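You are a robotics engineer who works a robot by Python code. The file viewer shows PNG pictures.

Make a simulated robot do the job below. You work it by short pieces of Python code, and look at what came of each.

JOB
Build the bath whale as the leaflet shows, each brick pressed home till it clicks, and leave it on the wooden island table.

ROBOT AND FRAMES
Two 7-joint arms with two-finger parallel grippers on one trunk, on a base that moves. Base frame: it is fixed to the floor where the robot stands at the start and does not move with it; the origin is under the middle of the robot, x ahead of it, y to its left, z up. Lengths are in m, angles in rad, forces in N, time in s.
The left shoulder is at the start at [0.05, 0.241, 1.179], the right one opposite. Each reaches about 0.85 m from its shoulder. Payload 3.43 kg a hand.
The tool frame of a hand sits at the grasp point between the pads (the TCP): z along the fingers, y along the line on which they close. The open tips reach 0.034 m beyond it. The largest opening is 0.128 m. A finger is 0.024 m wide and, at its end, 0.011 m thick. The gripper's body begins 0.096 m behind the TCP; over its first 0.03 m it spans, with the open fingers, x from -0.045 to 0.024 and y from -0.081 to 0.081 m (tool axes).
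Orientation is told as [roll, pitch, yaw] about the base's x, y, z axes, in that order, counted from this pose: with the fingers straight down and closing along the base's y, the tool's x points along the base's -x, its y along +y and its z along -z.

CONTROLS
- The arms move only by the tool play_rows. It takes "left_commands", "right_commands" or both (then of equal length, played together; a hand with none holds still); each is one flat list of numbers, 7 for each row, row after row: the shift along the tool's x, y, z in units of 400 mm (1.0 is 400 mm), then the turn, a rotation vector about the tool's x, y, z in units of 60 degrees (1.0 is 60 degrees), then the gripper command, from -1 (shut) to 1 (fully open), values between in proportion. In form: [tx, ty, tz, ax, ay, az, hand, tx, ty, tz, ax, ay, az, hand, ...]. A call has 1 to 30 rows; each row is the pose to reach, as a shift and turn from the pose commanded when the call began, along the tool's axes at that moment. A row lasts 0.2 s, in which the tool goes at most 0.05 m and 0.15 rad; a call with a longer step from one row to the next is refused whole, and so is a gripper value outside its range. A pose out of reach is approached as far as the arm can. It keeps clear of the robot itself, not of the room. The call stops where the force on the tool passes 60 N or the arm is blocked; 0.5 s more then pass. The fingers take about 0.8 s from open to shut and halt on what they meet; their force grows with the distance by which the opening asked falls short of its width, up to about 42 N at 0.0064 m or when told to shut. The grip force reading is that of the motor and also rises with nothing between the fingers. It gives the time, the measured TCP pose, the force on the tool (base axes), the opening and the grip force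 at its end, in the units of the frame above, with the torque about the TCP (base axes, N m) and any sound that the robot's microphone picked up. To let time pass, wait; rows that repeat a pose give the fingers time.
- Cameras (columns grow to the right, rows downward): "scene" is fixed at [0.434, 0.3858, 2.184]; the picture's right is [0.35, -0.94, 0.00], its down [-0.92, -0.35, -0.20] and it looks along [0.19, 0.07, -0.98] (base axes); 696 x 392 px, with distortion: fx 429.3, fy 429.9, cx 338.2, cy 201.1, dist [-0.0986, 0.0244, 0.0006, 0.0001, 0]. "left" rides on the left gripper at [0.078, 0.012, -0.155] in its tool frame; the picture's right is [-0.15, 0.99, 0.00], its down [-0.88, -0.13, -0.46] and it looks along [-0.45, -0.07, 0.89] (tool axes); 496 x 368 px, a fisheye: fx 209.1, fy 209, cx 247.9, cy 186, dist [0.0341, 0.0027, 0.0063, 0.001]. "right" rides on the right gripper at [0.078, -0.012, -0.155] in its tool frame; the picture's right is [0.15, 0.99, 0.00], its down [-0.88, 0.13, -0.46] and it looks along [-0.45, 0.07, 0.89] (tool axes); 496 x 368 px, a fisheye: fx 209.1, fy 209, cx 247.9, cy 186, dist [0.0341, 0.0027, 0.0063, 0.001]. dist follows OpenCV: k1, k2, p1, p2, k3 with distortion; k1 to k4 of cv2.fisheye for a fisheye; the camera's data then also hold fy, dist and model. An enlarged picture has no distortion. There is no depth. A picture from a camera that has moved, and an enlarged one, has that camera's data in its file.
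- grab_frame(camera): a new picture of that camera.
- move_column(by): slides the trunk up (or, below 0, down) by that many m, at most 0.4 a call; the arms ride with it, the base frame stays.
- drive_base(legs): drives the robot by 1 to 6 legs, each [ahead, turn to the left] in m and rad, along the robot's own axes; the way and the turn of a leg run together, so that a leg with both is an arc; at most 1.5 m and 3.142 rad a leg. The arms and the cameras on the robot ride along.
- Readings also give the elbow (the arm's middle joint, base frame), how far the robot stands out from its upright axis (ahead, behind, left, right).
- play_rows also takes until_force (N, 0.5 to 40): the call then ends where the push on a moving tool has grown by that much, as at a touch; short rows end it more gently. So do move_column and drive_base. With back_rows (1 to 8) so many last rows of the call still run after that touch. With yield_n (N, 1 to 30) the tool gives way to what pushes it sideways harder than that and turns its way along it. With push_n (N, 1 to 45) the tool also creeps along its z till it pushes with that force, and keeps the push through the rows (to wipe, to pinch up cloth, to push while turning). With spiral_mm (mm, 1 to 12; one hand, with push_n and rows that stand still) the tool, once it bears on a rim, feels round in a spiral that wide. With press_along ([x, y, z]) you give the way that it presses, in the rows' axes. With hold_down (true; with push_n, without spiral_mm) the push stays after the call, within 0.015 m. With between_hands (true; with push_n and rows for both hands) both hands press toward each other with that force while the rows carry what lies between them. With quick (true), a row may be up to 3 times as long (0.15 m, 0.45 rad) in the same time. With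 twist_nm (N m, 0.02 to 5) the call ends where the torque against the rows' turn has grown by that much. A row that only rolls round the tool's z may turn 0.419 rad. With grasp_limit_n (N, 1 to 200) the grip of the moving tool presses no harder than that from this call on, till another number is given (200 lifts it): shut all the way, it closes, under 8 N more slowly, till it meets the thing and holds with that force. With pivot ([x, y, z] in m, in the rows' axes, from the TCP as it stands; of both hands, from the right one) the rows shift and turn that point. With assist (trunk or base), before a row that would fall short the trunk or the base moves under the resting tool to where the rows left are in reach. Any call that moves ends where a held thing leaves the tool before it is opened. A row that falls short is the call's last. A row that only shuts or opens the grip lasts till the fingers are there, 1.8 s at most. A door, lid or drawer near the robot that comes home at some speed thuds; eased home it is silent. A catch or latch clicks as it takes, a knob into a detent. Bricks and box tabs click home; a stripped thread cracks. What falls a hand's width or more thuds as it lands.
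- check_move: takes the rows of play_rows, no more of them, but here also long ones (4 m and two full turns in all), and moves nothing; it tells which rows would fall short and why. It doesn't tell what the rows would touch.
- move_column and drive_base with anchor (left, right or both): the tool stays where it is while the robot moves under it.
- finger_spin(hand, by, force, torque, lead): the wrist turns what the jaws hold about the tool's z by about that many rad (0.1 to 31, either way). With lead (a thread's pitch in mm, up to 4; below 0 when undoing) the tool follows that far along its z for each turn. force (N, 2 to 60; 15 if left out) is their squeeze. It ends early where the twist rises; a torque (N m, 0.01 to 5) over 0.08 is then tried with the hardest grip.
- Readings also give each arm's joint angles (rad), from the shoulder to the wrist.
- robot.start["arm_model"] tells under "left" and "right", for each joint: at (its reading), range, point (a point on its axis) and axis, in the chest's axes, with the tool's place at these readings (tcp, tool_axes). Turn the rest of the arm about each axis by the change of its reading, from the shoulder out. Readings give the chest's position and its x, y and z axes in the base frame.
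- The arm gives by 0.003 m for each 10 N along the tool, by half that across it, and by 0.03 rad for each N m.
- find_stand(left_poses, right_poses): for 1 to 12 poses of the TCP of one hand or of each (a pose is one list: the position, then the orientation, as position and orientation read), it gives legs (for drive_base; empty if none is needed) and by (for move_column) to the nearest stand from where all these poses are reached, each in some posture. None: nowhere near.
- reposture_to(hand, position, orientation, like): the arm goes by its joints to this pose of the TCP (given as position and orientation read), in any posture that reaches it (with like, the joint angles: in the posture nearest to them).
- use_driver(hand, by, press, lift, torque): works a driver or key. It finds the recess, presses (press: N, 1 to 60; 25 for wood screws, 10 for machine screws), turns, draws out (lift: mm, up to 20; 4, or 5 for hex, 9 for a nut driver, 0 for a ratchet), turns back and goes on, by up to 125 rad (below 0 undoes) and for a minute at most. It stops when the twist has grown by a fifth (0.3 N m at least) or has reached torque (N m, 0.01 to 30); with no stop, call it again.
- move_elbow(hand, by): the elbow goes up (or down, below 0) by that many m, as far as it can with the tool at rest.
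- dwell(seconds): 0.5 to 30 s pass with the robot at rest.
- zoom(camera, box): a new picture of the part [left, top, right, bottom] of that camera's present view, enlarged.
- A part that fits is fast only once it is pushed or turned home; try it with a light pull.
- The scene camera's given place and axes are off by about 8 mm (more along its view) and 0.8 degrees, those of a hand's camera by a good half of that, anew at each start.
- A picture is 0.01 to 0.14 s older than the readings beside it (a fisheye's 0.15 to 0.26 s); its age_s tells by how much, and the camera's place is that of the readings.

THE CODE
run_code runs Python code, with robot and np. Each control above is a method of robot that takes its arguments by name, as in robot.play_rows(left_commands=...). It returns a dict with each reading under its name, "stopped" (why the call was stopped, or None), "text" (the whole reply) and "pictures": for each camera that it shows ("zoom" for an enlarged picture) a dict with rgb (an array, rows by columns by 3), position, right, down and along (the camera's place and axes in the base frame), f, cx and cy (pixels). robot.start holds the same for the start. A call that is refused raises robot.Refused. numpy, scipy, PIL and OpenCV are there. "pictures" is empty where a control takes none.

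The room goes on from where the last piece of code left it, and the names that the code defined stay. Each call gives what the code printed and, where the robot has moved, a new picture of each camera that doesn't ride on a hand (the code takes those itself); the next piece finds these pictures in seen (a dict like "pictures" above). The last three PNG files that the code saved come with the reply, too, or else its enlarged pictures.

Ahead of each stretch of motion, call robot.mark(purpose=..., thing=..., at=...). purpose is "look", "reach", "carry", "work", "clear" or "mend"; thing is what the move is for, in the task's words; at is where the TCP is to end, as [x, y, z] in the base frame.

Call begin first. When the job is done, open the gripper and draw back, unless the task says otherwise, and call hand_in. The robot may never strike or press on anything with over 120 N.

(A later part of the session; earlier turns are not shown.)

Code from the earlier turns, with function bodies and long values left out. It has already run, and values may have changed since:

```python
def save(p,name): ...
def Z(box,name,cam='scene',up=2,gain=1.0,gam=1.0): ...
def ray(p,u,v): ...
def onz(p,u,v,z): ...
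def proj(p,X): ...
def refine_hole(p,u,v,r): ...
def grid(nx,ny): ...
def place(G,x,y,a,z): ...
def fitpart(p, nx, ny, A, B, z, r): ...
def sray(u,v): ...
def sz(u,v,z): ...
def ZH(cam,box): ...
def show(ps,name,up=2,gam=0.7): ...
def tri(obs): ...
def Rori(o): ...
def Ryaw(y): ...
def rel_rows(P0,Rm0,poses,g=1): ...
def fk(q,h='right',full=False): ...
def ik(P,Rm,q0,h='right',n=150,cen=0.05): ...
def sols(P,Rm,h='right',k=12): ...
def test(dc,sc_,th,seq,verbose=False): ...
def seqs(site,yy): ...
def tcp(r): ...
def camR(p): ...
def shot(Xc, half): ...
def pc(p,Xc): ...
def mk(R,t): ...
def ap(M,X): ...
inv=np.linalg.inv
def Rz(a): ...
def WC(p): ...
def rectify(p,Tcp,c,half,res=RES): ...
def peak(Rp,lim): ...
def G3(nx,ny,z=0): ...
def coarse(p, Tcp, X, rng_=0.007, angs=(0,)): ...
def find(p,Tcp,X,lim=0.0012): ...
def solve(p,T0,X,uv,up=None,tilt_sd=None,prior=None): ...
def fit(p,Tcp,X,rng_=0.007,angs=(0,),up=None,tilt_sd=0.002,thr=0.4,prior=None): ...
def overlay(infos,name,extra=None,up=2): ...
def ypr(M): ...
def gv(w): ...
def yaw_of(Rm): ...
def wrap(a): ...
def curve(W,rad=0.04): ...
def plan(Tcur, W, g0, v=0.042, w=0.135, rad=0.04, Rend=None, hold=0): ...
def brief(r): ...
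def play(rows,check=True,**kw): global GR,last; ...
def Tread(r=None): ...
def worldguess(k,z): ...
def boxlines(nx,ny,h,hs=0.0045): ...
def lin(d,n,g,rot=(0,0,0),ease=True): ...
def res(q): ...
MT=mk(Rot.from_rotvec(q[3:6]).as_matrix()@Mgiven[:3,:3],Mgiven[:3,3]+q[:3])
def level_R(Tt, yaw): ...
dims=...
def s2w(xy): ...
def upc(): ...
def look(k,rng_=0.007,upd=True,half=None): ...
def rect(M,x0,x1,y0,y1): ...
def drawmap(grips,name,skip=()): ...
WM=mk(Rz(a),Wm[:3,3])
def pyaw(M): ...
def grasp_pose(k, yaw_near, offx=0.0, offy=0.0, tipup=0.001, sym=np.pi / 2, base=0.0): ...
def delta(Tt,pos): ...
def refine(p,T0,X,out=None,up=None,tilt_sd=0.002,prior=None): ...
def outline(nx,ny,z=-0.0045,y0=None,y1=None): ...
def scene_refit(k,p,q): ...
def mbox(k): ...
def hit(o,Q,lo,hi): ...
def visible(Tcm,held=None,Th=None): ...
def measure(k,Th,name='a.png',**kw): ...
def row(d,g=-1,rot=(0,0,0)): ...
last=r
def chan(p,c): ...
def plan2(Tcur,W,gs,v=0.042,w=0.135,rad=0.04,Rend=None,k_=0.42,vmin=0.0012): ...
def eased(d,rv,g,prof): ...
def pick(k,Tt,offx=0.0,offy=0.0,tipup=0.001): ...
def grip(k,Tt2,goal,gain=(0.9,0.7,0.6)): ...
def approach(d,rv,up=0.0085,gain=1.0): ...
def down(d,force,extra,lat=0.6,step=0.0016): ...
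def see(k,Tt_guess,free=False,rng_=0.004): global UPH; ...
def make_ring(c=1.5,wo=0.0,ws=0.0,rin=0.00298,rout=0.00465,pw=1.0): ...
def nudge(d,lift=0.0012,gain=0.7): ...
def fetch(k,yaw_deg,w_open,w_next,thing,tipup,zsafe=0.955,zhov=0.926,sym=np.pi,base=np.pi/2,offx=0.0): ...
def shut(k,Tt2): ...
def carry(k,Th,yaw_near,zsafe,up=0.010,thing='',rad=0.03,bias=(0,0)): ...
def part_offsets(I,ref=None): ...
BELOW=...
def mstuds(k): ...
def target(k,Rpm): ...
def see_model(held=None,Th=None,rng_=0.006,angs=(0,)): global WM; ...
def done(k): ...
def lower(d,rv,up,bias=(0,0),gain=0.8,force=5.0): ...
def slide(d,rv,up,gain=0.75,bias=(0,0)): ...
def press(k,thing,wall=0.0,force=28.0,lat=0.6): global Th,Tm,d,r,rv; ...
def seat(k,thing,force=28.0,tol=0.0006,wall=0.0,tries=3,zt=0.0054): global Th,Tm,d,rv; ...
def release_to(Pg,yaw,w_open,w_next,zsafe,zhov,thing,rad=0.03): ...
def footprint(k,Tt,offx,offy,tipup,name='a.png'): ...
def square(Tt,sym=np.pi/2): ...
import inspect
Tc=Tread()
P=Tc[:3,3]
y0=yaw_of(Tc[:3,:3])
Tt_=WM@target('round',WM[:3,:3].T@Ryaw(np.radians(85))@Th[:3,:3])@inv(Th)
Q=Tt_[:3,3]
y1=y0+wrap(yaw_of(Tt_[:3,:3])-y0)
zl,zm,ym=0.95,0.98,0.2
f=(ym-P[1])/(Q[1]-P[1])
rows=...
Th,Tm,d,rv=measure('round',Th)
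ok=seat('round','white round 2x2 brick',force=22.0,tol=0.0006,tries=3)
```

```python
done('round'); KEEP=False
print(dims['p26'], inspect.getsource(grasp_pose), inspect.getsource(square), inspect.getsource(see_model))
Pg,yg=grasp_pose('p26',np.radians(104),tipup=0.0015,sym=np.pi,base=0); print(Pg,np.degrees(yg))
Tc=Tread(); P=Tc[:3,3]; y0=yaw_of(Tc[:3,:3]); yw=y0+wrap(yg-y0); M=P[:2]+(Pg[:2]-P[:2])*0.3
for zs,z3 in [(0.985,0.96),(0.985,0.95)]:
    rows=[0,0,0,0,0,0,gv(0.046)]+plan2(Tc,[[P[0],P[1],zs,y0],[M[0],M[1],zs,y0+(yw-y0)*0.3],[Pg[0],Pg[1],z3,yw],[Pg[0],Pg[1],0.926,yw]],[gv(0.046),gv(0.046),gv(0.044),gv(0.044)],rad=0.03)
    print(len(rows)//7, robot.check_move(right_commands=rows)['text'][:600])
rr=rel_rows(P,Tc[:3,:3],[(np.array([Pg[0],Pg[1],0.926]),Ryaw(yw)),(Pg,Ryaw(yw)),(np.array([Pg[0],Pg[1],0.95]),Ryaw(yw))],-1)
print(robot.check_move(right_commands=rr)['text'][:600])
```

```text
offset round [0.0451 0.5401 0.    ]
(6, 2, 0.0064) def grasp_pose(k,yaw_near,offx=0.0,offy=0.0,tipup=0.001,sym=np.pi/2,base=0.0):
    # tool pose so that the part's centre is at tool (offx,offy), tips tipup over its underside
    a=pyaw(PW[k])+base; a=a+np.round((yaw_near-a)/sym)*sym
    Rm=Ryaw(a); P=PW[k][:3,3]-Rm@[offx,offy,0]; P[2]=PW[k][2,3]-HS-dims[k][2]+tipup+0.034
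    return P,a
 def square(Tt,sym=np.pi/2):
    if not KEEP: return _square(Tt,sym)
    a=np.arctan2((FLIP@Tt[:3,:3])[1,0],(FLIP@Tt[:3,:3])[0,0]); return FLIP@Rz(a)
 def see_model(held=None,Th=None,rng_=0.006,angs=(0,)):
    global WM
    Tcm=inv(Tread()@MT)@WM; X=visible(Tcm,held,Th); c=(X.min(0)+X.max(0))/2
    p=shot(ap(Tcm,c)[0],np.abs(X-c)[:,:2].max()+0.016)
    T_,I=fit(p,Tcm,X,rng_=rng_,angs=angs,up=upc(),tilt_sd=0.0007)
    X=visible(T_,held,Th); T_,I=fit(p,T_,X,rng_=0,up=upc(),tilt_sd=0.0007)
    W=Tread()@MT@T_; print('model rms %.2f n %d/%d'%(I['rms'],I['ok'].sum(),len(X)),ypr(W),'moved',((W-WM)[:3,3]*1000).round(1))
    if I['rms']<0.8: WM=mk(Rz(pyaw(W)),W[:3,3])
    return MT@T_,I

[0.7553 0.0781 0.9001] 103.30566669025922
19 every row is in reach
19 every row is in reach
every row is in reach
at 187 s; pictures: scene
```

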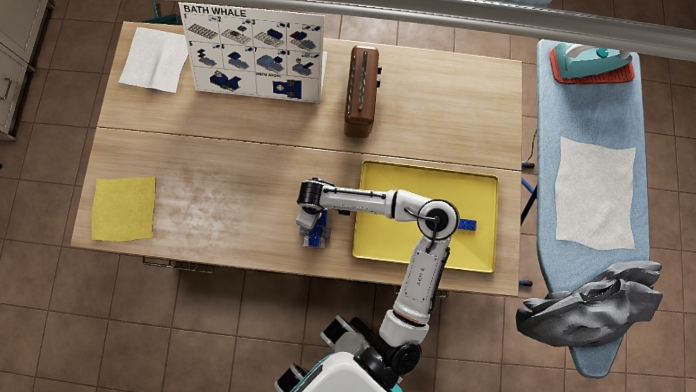

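```python
robot.mark(purpose='reach',thing='blue 2x6 plate',at=[float(x) for x in Pg])
zs,z3=0.988,0.96
rows=[0,0,0,0,0,0,gv(0.046)]+plan2(Tc,[[P[0],P[1],zs,y0],[M[0],M[1],zs,y0+(yw-y0)*0.3],[Pg[0],Pg[1],z3,yw],[Pg[0],Pg[1],0.926,yw]],[gv(0.046),gv(0.046),gv(0.044),gv(0.044)],rad=0.03)
play(rows)
Tg,Ig=look('p26'); Tt,Ig=see('p26',MT@Tg); overlay([Ig],'b.png'); print(Ig['rms'],Ig['ok'].sum())
Z([295,190,350,255],'a.png')
```

```text
clock 190.9 | position [0.7558, 0.0767, 0.9269] | orientation [-0.001, 0.005, 1.804] | ft_force [-1.0, -0.5, -0.1] | torque [-0.01, 0.01, 0.0] | grip_width 0.0439 | gripper_force 0.1 | stopped: None
   > right joints allow a turn about the tool's z of: [4.363, -1.745]
p26 rms 0.08 n 12 world pos [755.17  77.51 873.05] rpy [  0.02   0.03 -77.47] moved [-0.1 -0.6 -2.5]
p26 rms 0.09 n 12 in tool pos [-1.21  0.54 53.71] rpy [179.96  -0.31   0.82] dz 0.15
0.09493281168390631 12
at 191 s; pictures: scene, b.png, a.png
```

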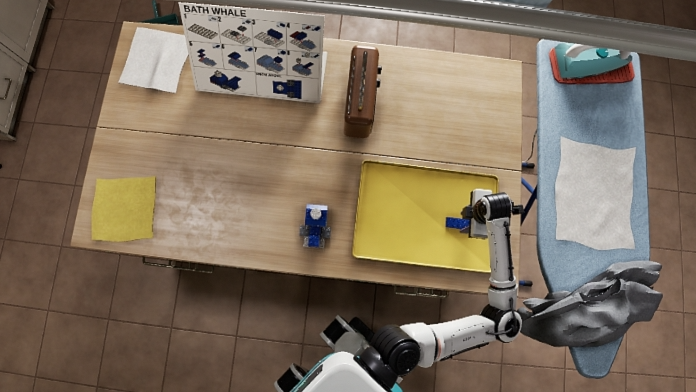

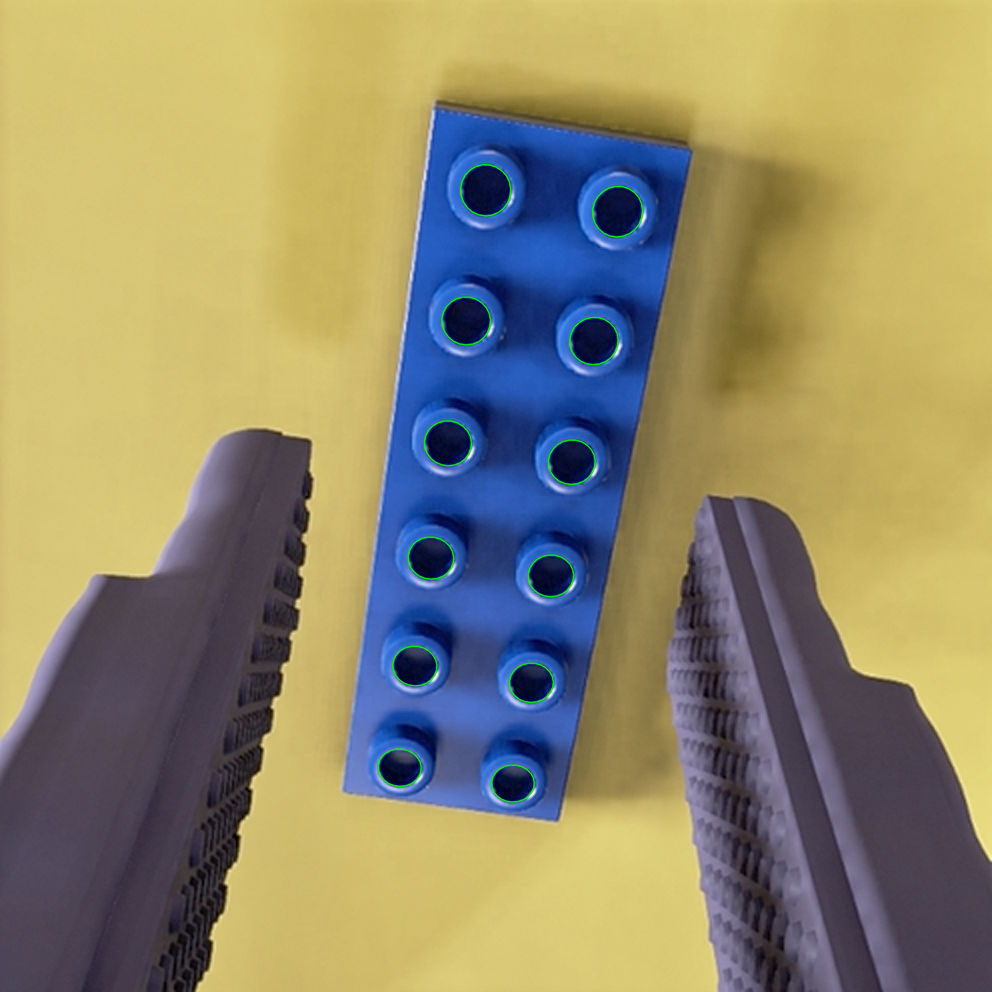

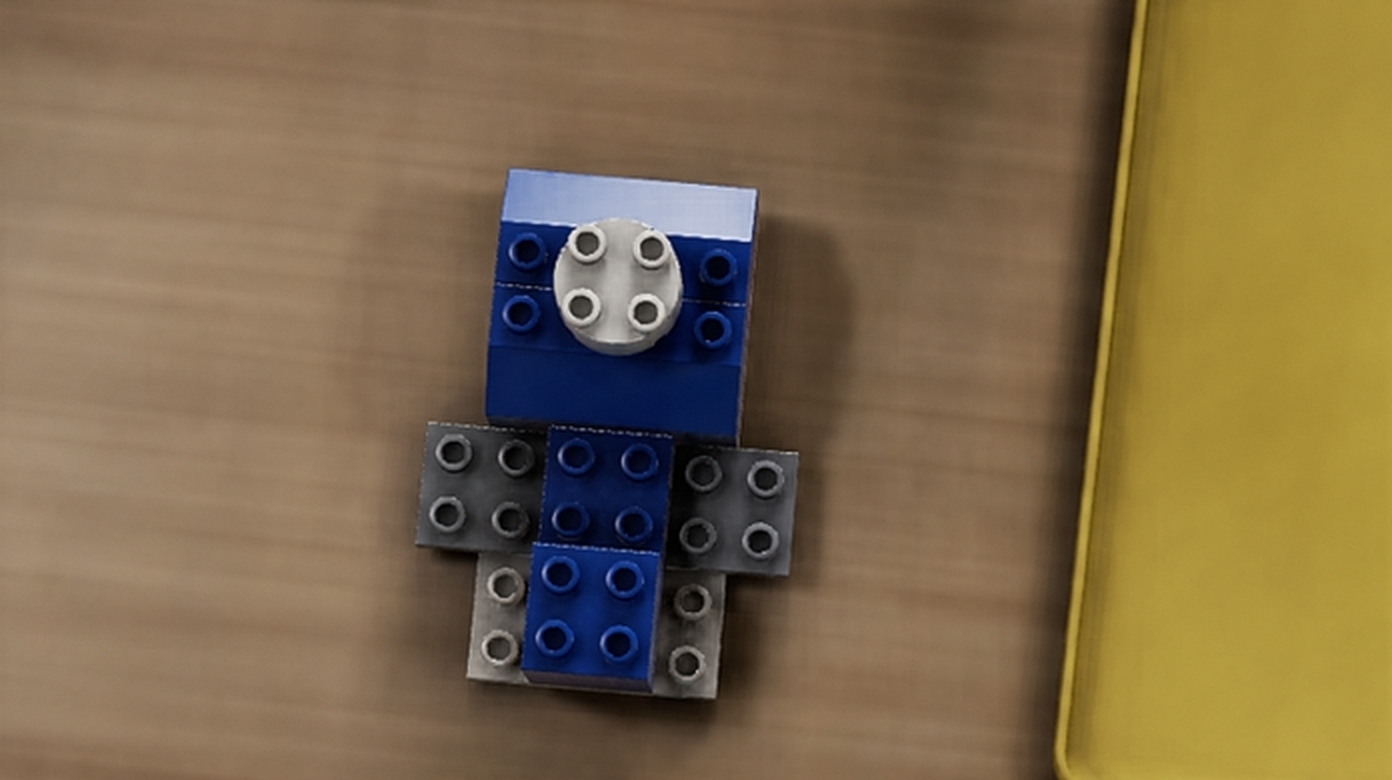

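```python
Tt2,I,goal=pick('p26',Tt,0.0,0.0,0.0015); print(goal*1000); overlay([I],'b.png')
```

```text
move [-1.1  0.5 28.8] [-0.0006 -0.0053  0.0142]
clock 192.4 | position [0.7543, 0.0792, 0.8968] | orientation [0.001, 0.002, 1.79] | ft_force [0.4, -0.6, 1.0] | torque [0.01, -0.01, 0.01] | grip_width 0.0439 | gripper_force 0.1 | stopped: None
   > right joints allow a turn about the tool's z of: [4.363, -1.745]
p26 rms 0.33 n 12 in tool pos [ 2.1  -1.42 23.69] rpy [-179.93   -0.11   -0.03] dz 0.04
[ 0.   0.  24.6]
at 192 s; pictures: scene, b.png
```

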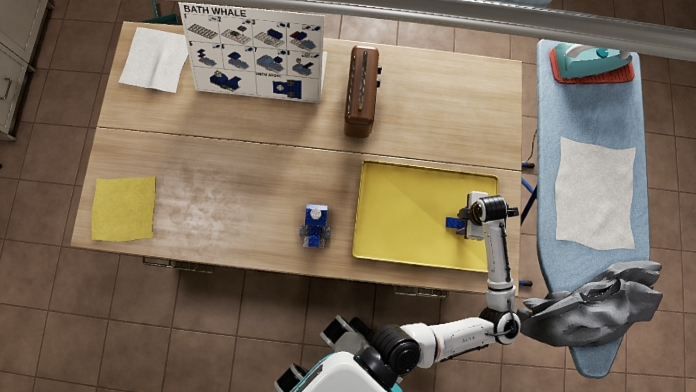

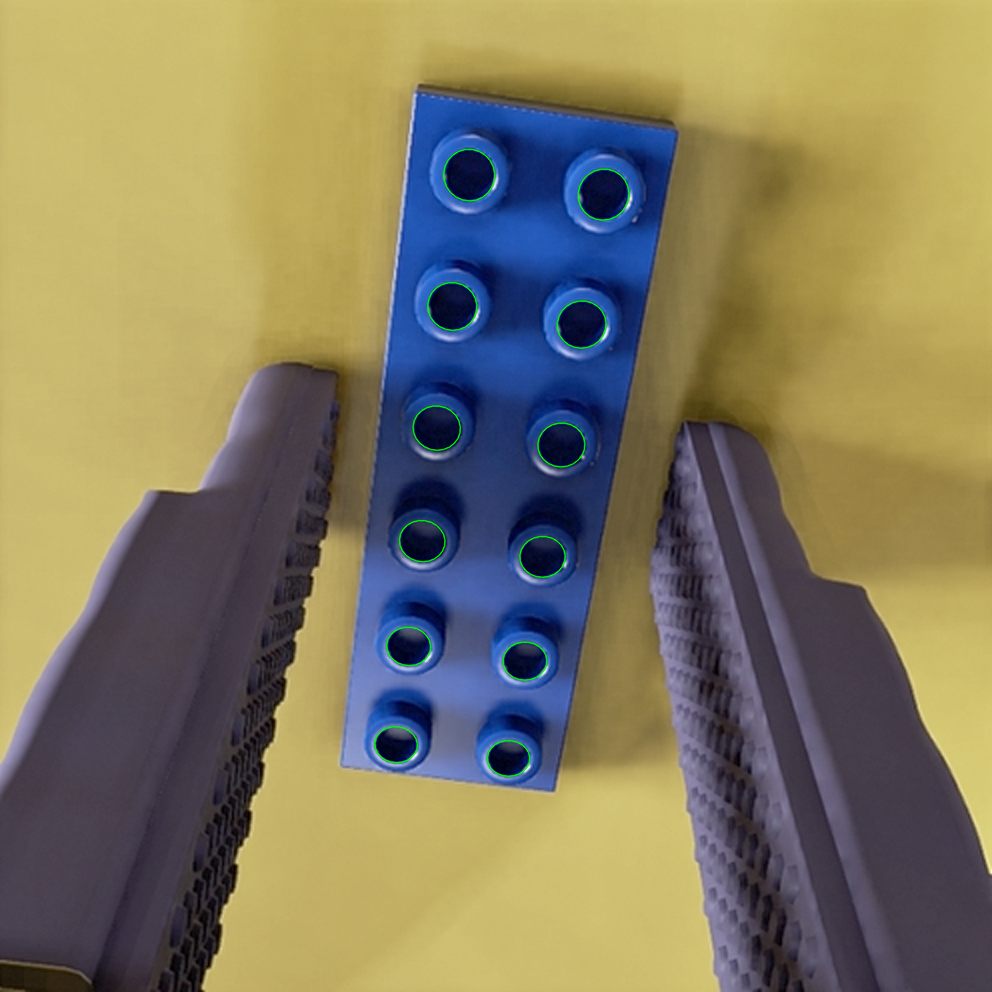

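```python
Th,I=grip('p26',Tt2,goal,gain=(0.6,0.6,0.6)); overlay([I],'b.png')
Rp=WM[:3,:3].T@Ryaw(np.radians(105))@Th[:3,:3]; Tt_=WM@target('p26',Rp)@inv(Th)
Tc=Tread(); P=Tc[:3,3]; y0=yaw_of(Tc[:3,:3]); y1=y0+wrap(yaw_of(Tt_[:3,:3])-y0); Q=Tt_[:3,3]; print(Q,np.degrees([y0,y1]))
```

```text
trim [ 1.3 -0.8 -0.5] [ 0.0006 -0.001  -0.0002]
clock 193.5 | position [0.7547, 0.0789, 0.8969] | orientation [0.0, 0.002, 1.79] | ft_force [1.0, -0.7, 1.9] | torque [0.03, 0.06, 0.04] | grip_width 0.0303 | gripper_force 41.6 | stopped: None
   > right joints allow a turn about the tool's z of: [4.363, -1.745]
p26 rms 0.27 n 12 in tool pos [ 1.2  -0.35 22.91] rpy [-179.86   -0.08    0.29] dz -0.02
[0.5484 0.4895 0.9388] [102.5594 105.0682]
at 194 s; pictures: scene, b.png
```

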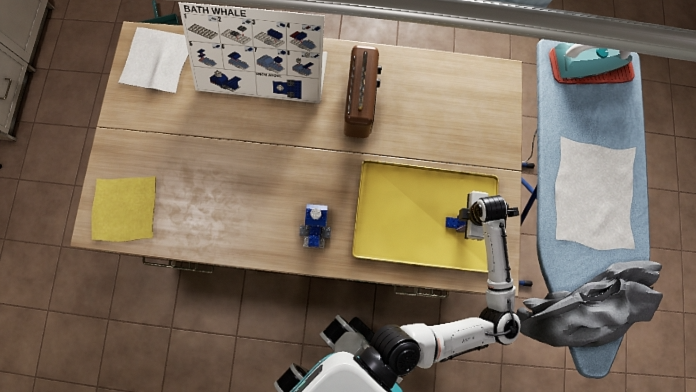

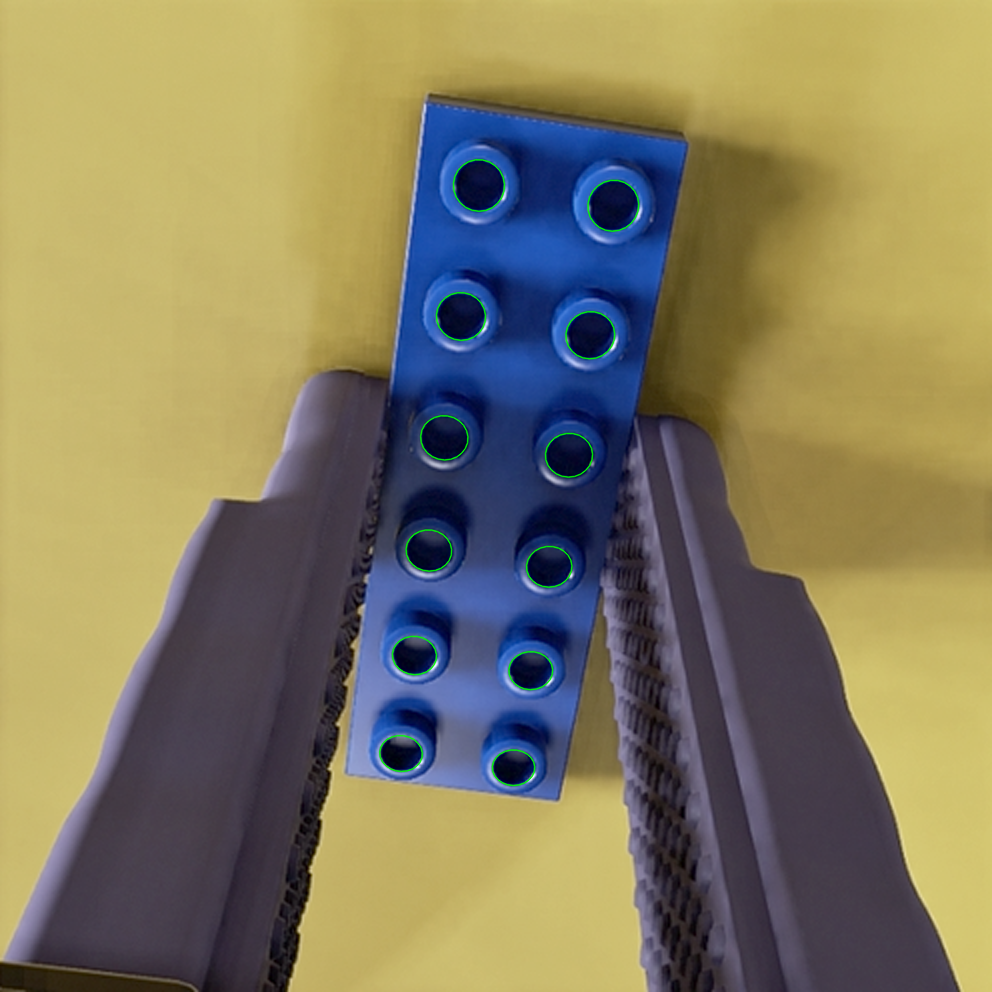

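```python
robot.mark(purpose='carry',thing='blue 2x6 plate',at=[float(x) for x in Q])
Mx=P[:2]+(Q[:2]-P[:2])*0.45
rows=plan2(Tc,[[P[0],P[1],0.945,y0],[Mx[0],Mx[1],0.972,y0+(y1-y0)*0.45],[Q[0],Q[1],0.978,y1],[Q[0],Q[1],Q[2]+0.011,y1]],[-1]*4,rad=0.03,Rend=Tt_[:3,:3])
print(len(rows)//7); play(rows)
Th,Tm,d,rv=measure('p26',Th)
```

```text
18
clock 197.4 | position [0.549, 0.4883, 0.9526] | orientation [0.0, -0.003, 1.83] | ft_force [-0.2, -0.8, -0.2] | torque [0.01, 0.0, 0.01] | grip_width 0.0303 | gripper_force 41.8 | stopped: None
   > right joints allow a turn about the tool's z of: [3.142, -3.142]
p26 rms 0.32 n 12 in tool pos [ 1.16 -0.31 22.72] rpy [-179.89   -0.04    0.24] dz 0.04
model rms 0.54 n 13/13 pos [593.71 500.33 868.97] rpy [ 0.09  0.05 14.56] moved [-1.6  0.1 -2.1]
part off its seat (model axes) pos [ 1.72 -1.7  16.08] rpy [ 0.12 -0.15  0.06]
tool move to seat [-1.73  1.66 16.08] [-0.0026  0.002   0.001 ]
at 197 s; pictures: scene, a.png
```

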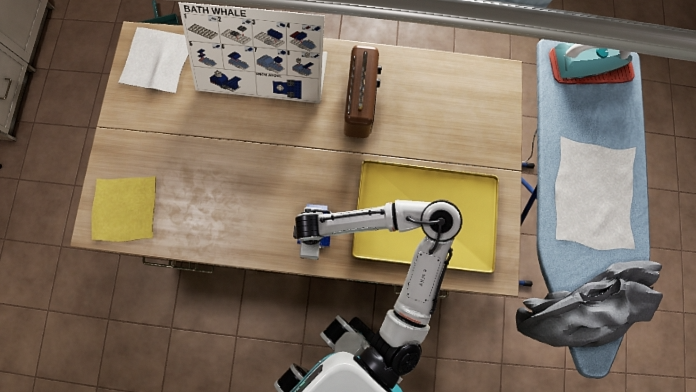

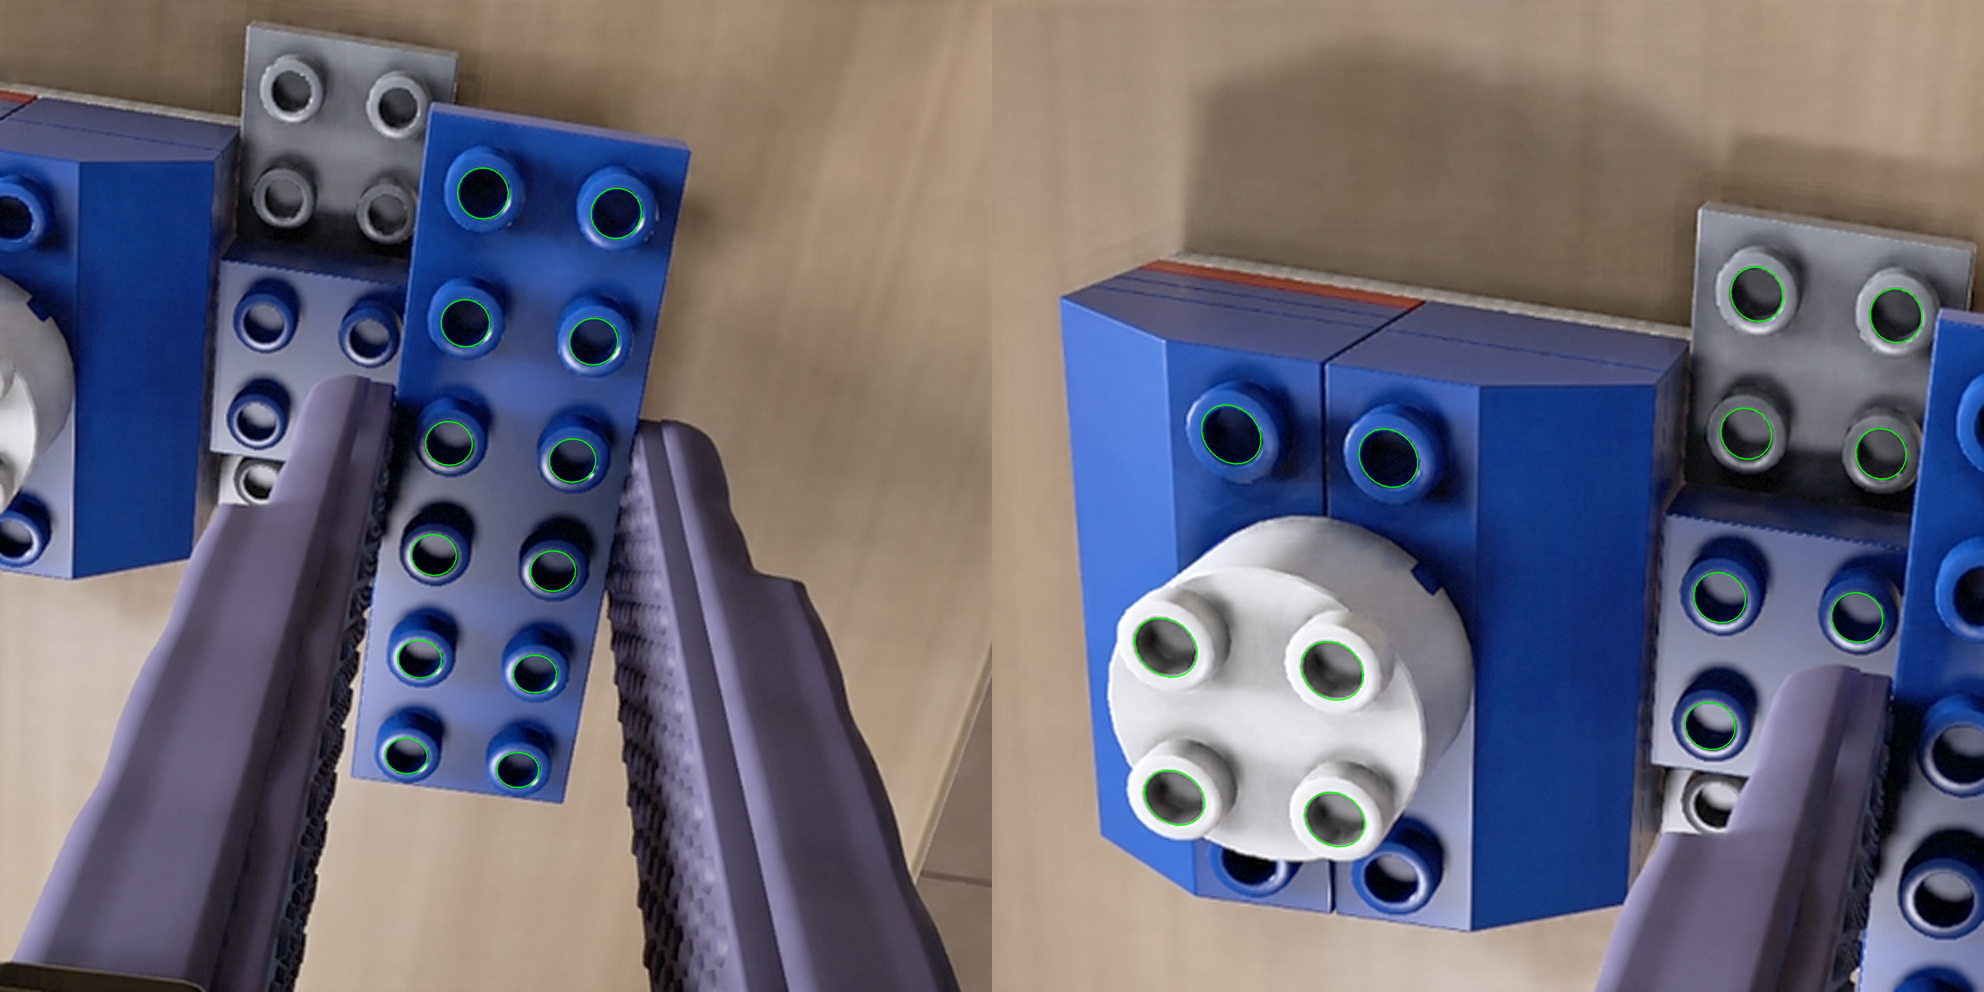

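```python
approach(d,rv,up=0.0072,gain=0.8)
Th,Tm,d,rv=measure('p26',Th)
```

```text
clock 198.5 | position [0.5484, 0.4877, 0.9443] | orientation [0.007, -0.001, 1.831] | ft_force [-0.1, 0.1, 0.4] | torque [-0.04, 0.03, -0.05] | grip_width 0.0303 | gripper_force 41.6 | stopped: None
   > right joints allow a turn about the tool's z of: [2.967, -3.142]
p26 rms 0.30 n 12 in tool pos [ 1.16 -0.33 22.77] rpy [-179.89   -0.      0.25] dz -0.27
model rms 0.55 n 12/13 pos [594.24 499.19 869.25] rpy [ 0.06  0.03 14.65] moved [ 0.5 -1.1  0.3]
part off its seat (model axes) pos [ 0.65 -0.9   7.46] rpy [-0.    0.26  0.01]
tool move to seat [-0.9   0.7   7.46] [ 0.0046 -0.      0.0001]
at 199 s; pictures: scene, a.png
```

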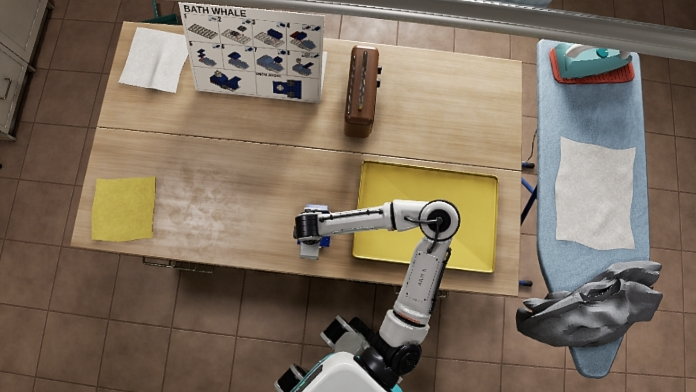

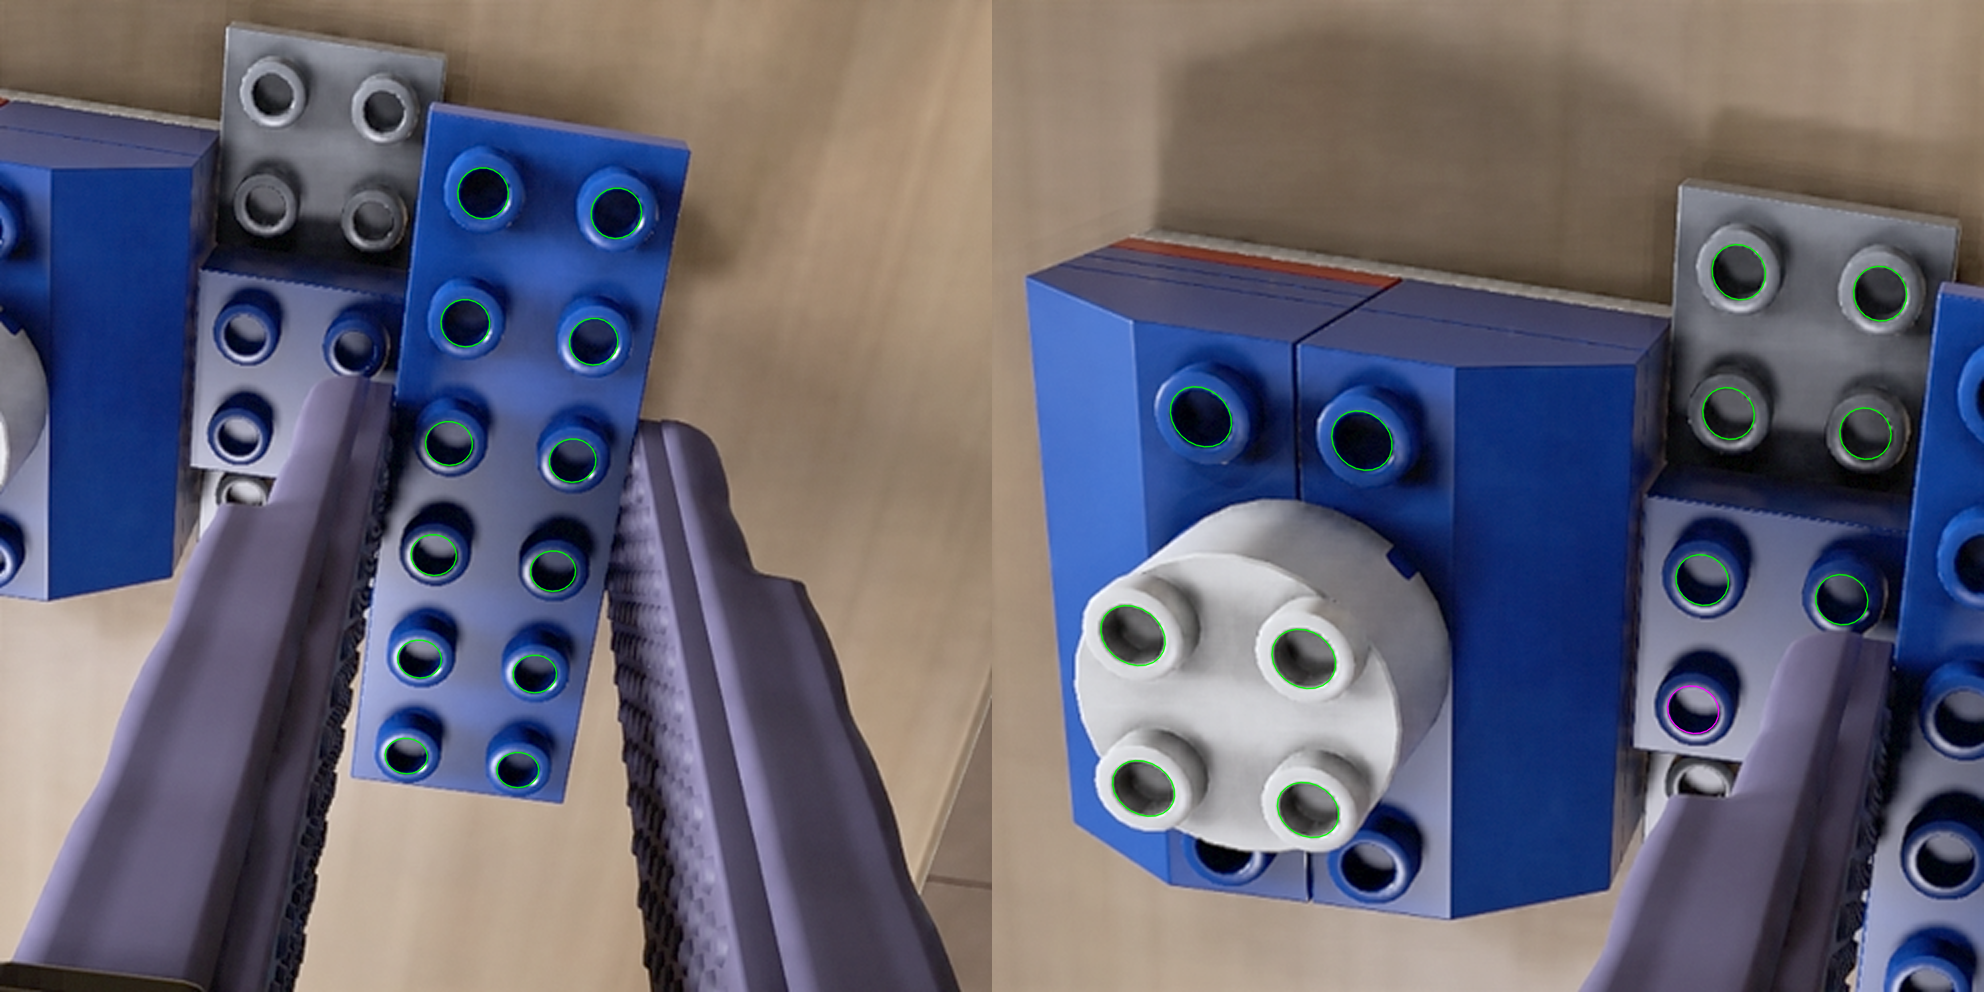

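```python
print(BELOW.get('p26')); ok=seat('p26','blue 2x6 plate',force=24.0,tol=0.0006,tries=3); print(ok)
```

```text
['b22']
clock 199.2 | position [0.5464, 0.4889, 0.945] | orientation [0.007, -0.001, 1.831] | ft_force [-0.1, 0.8, -0.1] | torque [0.03, 0.01, 0.01] | grip_width 0.0303 | gripper_force 42.3 | stopped: None
   > right joints allow a turn about the tool's z of: [2.967, -3.142]
p26 rms 0.27 n 12 in tool pos [ 1.14 -0.33 22.82] rpy [-179.89   -0.02    0.24] dz -0.11
model rms 0.58 n 13/13 pos [593.52 499.49 871.01] rpy [ 0.12  0.05 14.63] moved [-0.7  0.3  1.8]
part off its seat (model axes) pos [-0.39  0.34  6.33] rpy [-0.04  0.25  0.04]
tool move to seat [ 0.35 -0.33  6.33] [ 0.0044 -0.0007  0.0008]
clock 201.5 | position [0.5493, 0.4894, 0.9384] | orientation [0.005, -0.001, 1.833] | ft_force [0.8, -0.6, 3.7] | torque [-0.05, 0.04, 0.04] | grip_width 0.0303 | gripper_force 42.4 | stopped: stopped in row 9 (right hand): the force on the tool changed by as much as was asked; the commanded pose now lies on the row's line, as far along as the tool got
   > right joints allow a turn about the tool's z of: [2.967, -3.142]
   > heard: click
   > stopped in row 9 (right hand): the force on the tool changed by as much as was asked; the commanded pose now lies on the row's line, as far along as the tool got
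p26 rms 0.27 n 12 in tool pos [ 1.15 -0.33 22.81] rpy [-179.87   -0.02    0.24] dz -0.17
model rms 0.57 n 11/11 pos [596.16 500.68 870.12] rpy [ 0.05  0.02 14.76] moved [ 2.6  1.2 -0.9]
part off its seat (model axes) pos [-0.24 -0.36  0.64] rpy [0.03 0.13 0.03]
tool move to seat [-0.37 -0.19  0.64] [0.0023 0.0004 0.0005]
True
at 202 s; pictures: scene, a.png
```

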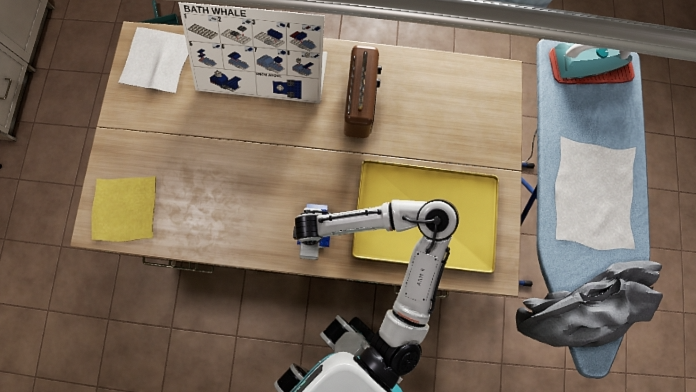

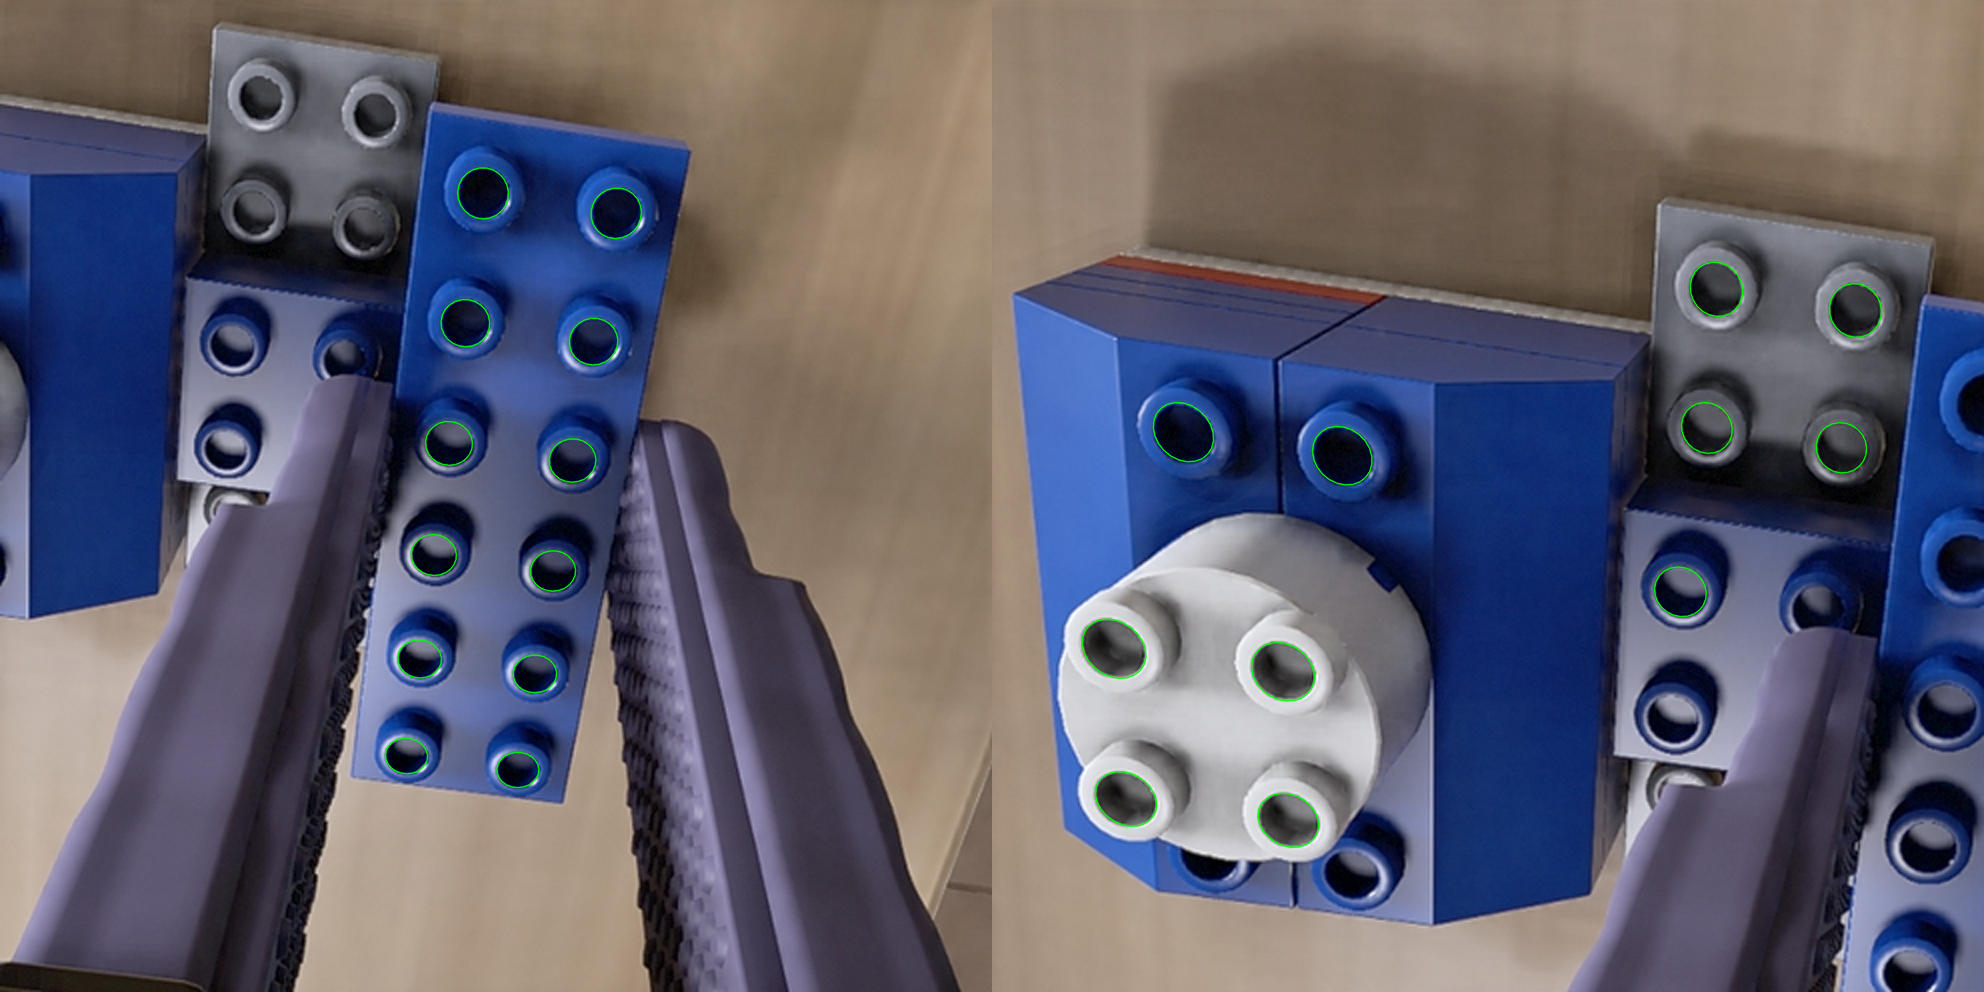

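```python
Pend=[0.57,0.39,1.07]
robot.mark(purpose='clear',thing='bath whale',at=Pend)
play(row([0,0,0],gv(0.048)),check=False)
Th,Tm,d,rv=measure('p26',Th)
Th,Tm,d,rv=measure('p26',Th)
```

```text
clock 202.3 | position [0.5468, 0.4887, 0.9369] | orientation [0.007, -0.001, 1.833] | ft_force [1.1, -0.1, 0.4] | torque [-0.04, -0.02, -0.06] | grip_width 0.0476 | gripper_force 0.0 | stopped: None
   > right joints allow a turn about the tool's z of: [2.967, -3.142]
p26 rms 0.26 n 12 in tool pos [ 0.85 -0.4  22.18] rpy [-179.89   -0.09    0.23] dz -0.13
model rms 0.61 n 12/12 pos [593.52 500.16 869.51] rpy [ 0.06  0.04 14.68] moved [-2.6 -0.5 -0.6]
part off its seat (model axes) pos [-0.14 -0.33  0.37] rpy [0.08 0.25 0.11]
tool move to seat [-0.36 -0.05  0.37] [0.0043 0.0015 0.0019]
p26 rms 0.29 n 12 in tool pos [ 0.87 -0.43 22.17] rpy [-179.89   -0.09    0.25] dz -0.18
model rms 0.59 n 12/12 pos [593.61 500.19 869.33] rpy [ 0.07  0.04 14.72] moved [ 0.1  0.  -0.2]
part off its seat (model axes) pos [-0.2  -0.31  0.57] rpy [0.07 0.24 0.06]
tool move to seat [-0.34 -0.11  0.57] [0.0042 0.0013 0.0011]
at 202 s; pictures: scene, a.png
```

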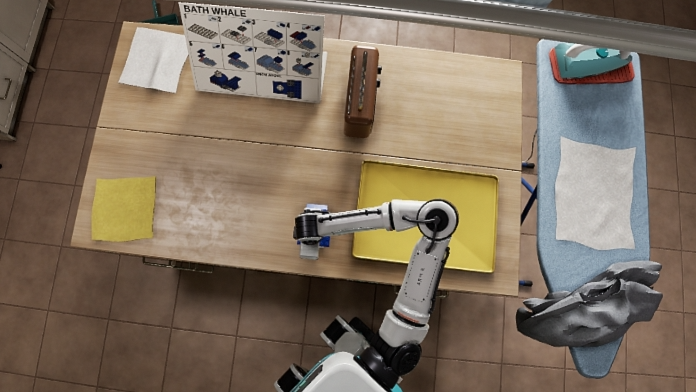

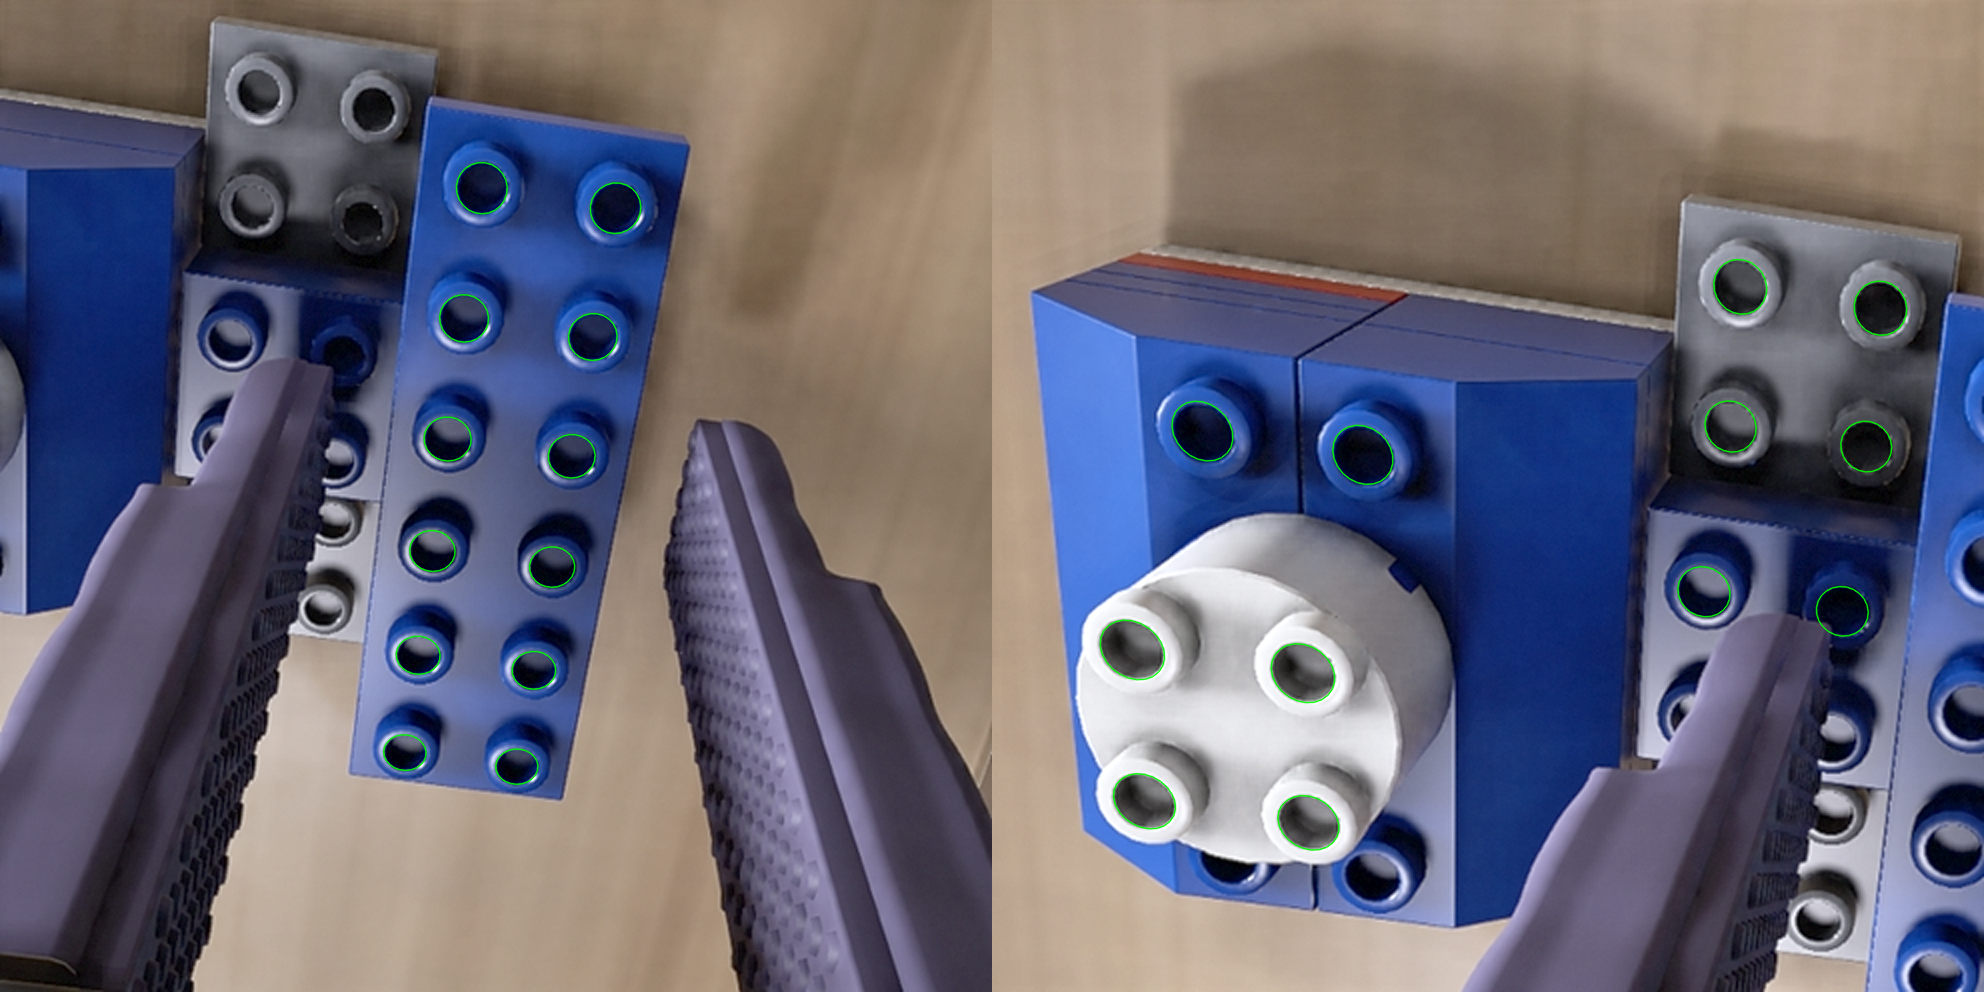

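```python
Tc=Tread(); P=Tc[:3,3]; y0=yaw_of(Tc[:3,:3]); ye=np.radians(60); Pend=[0.50,0.41,1.05]
robot.mark(purpose='clear',thing='bath whale',at=Pend)
rows=plan2(Tc,[[P[0],P[1],0.995,y0],[*Pend,ye]],[gv(0.048),1],rad=0.03,vmin=0.006)
print(len(rows)//7); play(rows)
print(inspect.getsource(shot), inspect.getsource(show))
print({k:v for k,v in last.items() if k not in('text','pictures')})
Z([290,188,350,258],'a.png')
```

```text
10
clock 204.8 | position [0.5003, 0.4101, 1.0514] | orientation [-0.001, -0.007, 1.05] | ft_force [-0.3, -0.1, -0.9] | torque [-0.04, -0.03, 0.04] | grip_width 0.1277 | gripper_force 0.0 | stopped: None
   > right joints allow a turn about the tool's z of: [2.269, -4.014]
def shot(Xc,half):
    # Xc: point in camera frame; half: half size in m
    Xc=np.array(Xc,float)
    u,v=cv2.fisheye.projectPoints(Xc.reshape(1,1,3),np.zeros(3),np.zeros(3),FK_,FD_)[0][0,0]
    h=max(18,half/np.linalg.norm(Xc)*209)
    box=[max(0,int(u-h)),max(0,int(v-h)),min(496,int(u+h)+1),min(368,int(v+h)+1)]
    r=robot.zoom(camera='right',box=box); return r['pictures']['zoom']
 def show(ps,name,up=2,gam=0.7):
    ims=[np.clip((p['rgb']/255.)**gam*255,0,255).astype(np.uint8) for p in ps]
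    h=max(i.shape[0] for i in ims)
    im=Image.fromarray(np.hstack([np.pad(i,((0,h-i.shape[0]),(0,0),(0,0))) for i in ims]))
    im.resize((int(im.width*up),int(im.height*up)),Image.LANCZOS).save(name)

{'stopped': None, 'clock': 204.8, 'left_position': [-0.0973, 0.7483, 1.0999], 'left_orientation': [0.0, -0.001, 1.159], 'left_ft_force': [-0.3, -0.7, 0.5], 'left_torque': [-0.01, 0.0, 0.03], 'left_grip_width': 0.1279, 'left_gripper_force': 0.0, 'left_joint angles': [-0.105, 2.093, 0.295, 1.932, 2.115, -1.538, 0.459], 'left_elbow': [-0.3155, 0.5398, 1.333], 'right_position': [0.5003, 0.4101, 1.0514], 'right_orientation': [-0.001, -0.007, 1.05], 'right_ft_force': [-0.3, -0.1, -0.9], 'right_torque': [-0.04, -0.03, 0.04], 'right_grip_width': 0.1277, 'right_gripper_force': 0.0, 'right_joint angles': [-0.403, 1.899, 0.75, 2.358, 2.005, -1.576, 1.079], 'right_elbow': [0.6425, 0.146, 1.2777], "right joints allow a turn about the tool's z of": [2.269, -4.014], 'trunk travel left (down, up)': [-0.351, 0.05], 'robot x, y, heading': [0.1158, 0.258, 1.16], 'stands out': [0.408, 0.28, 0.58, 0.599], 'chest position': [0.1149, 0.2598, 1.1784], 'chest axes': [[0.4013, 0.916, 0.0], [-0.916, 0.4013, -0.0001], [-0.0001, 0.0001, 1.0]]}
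at 205 s; pictures: scene, a.png
```

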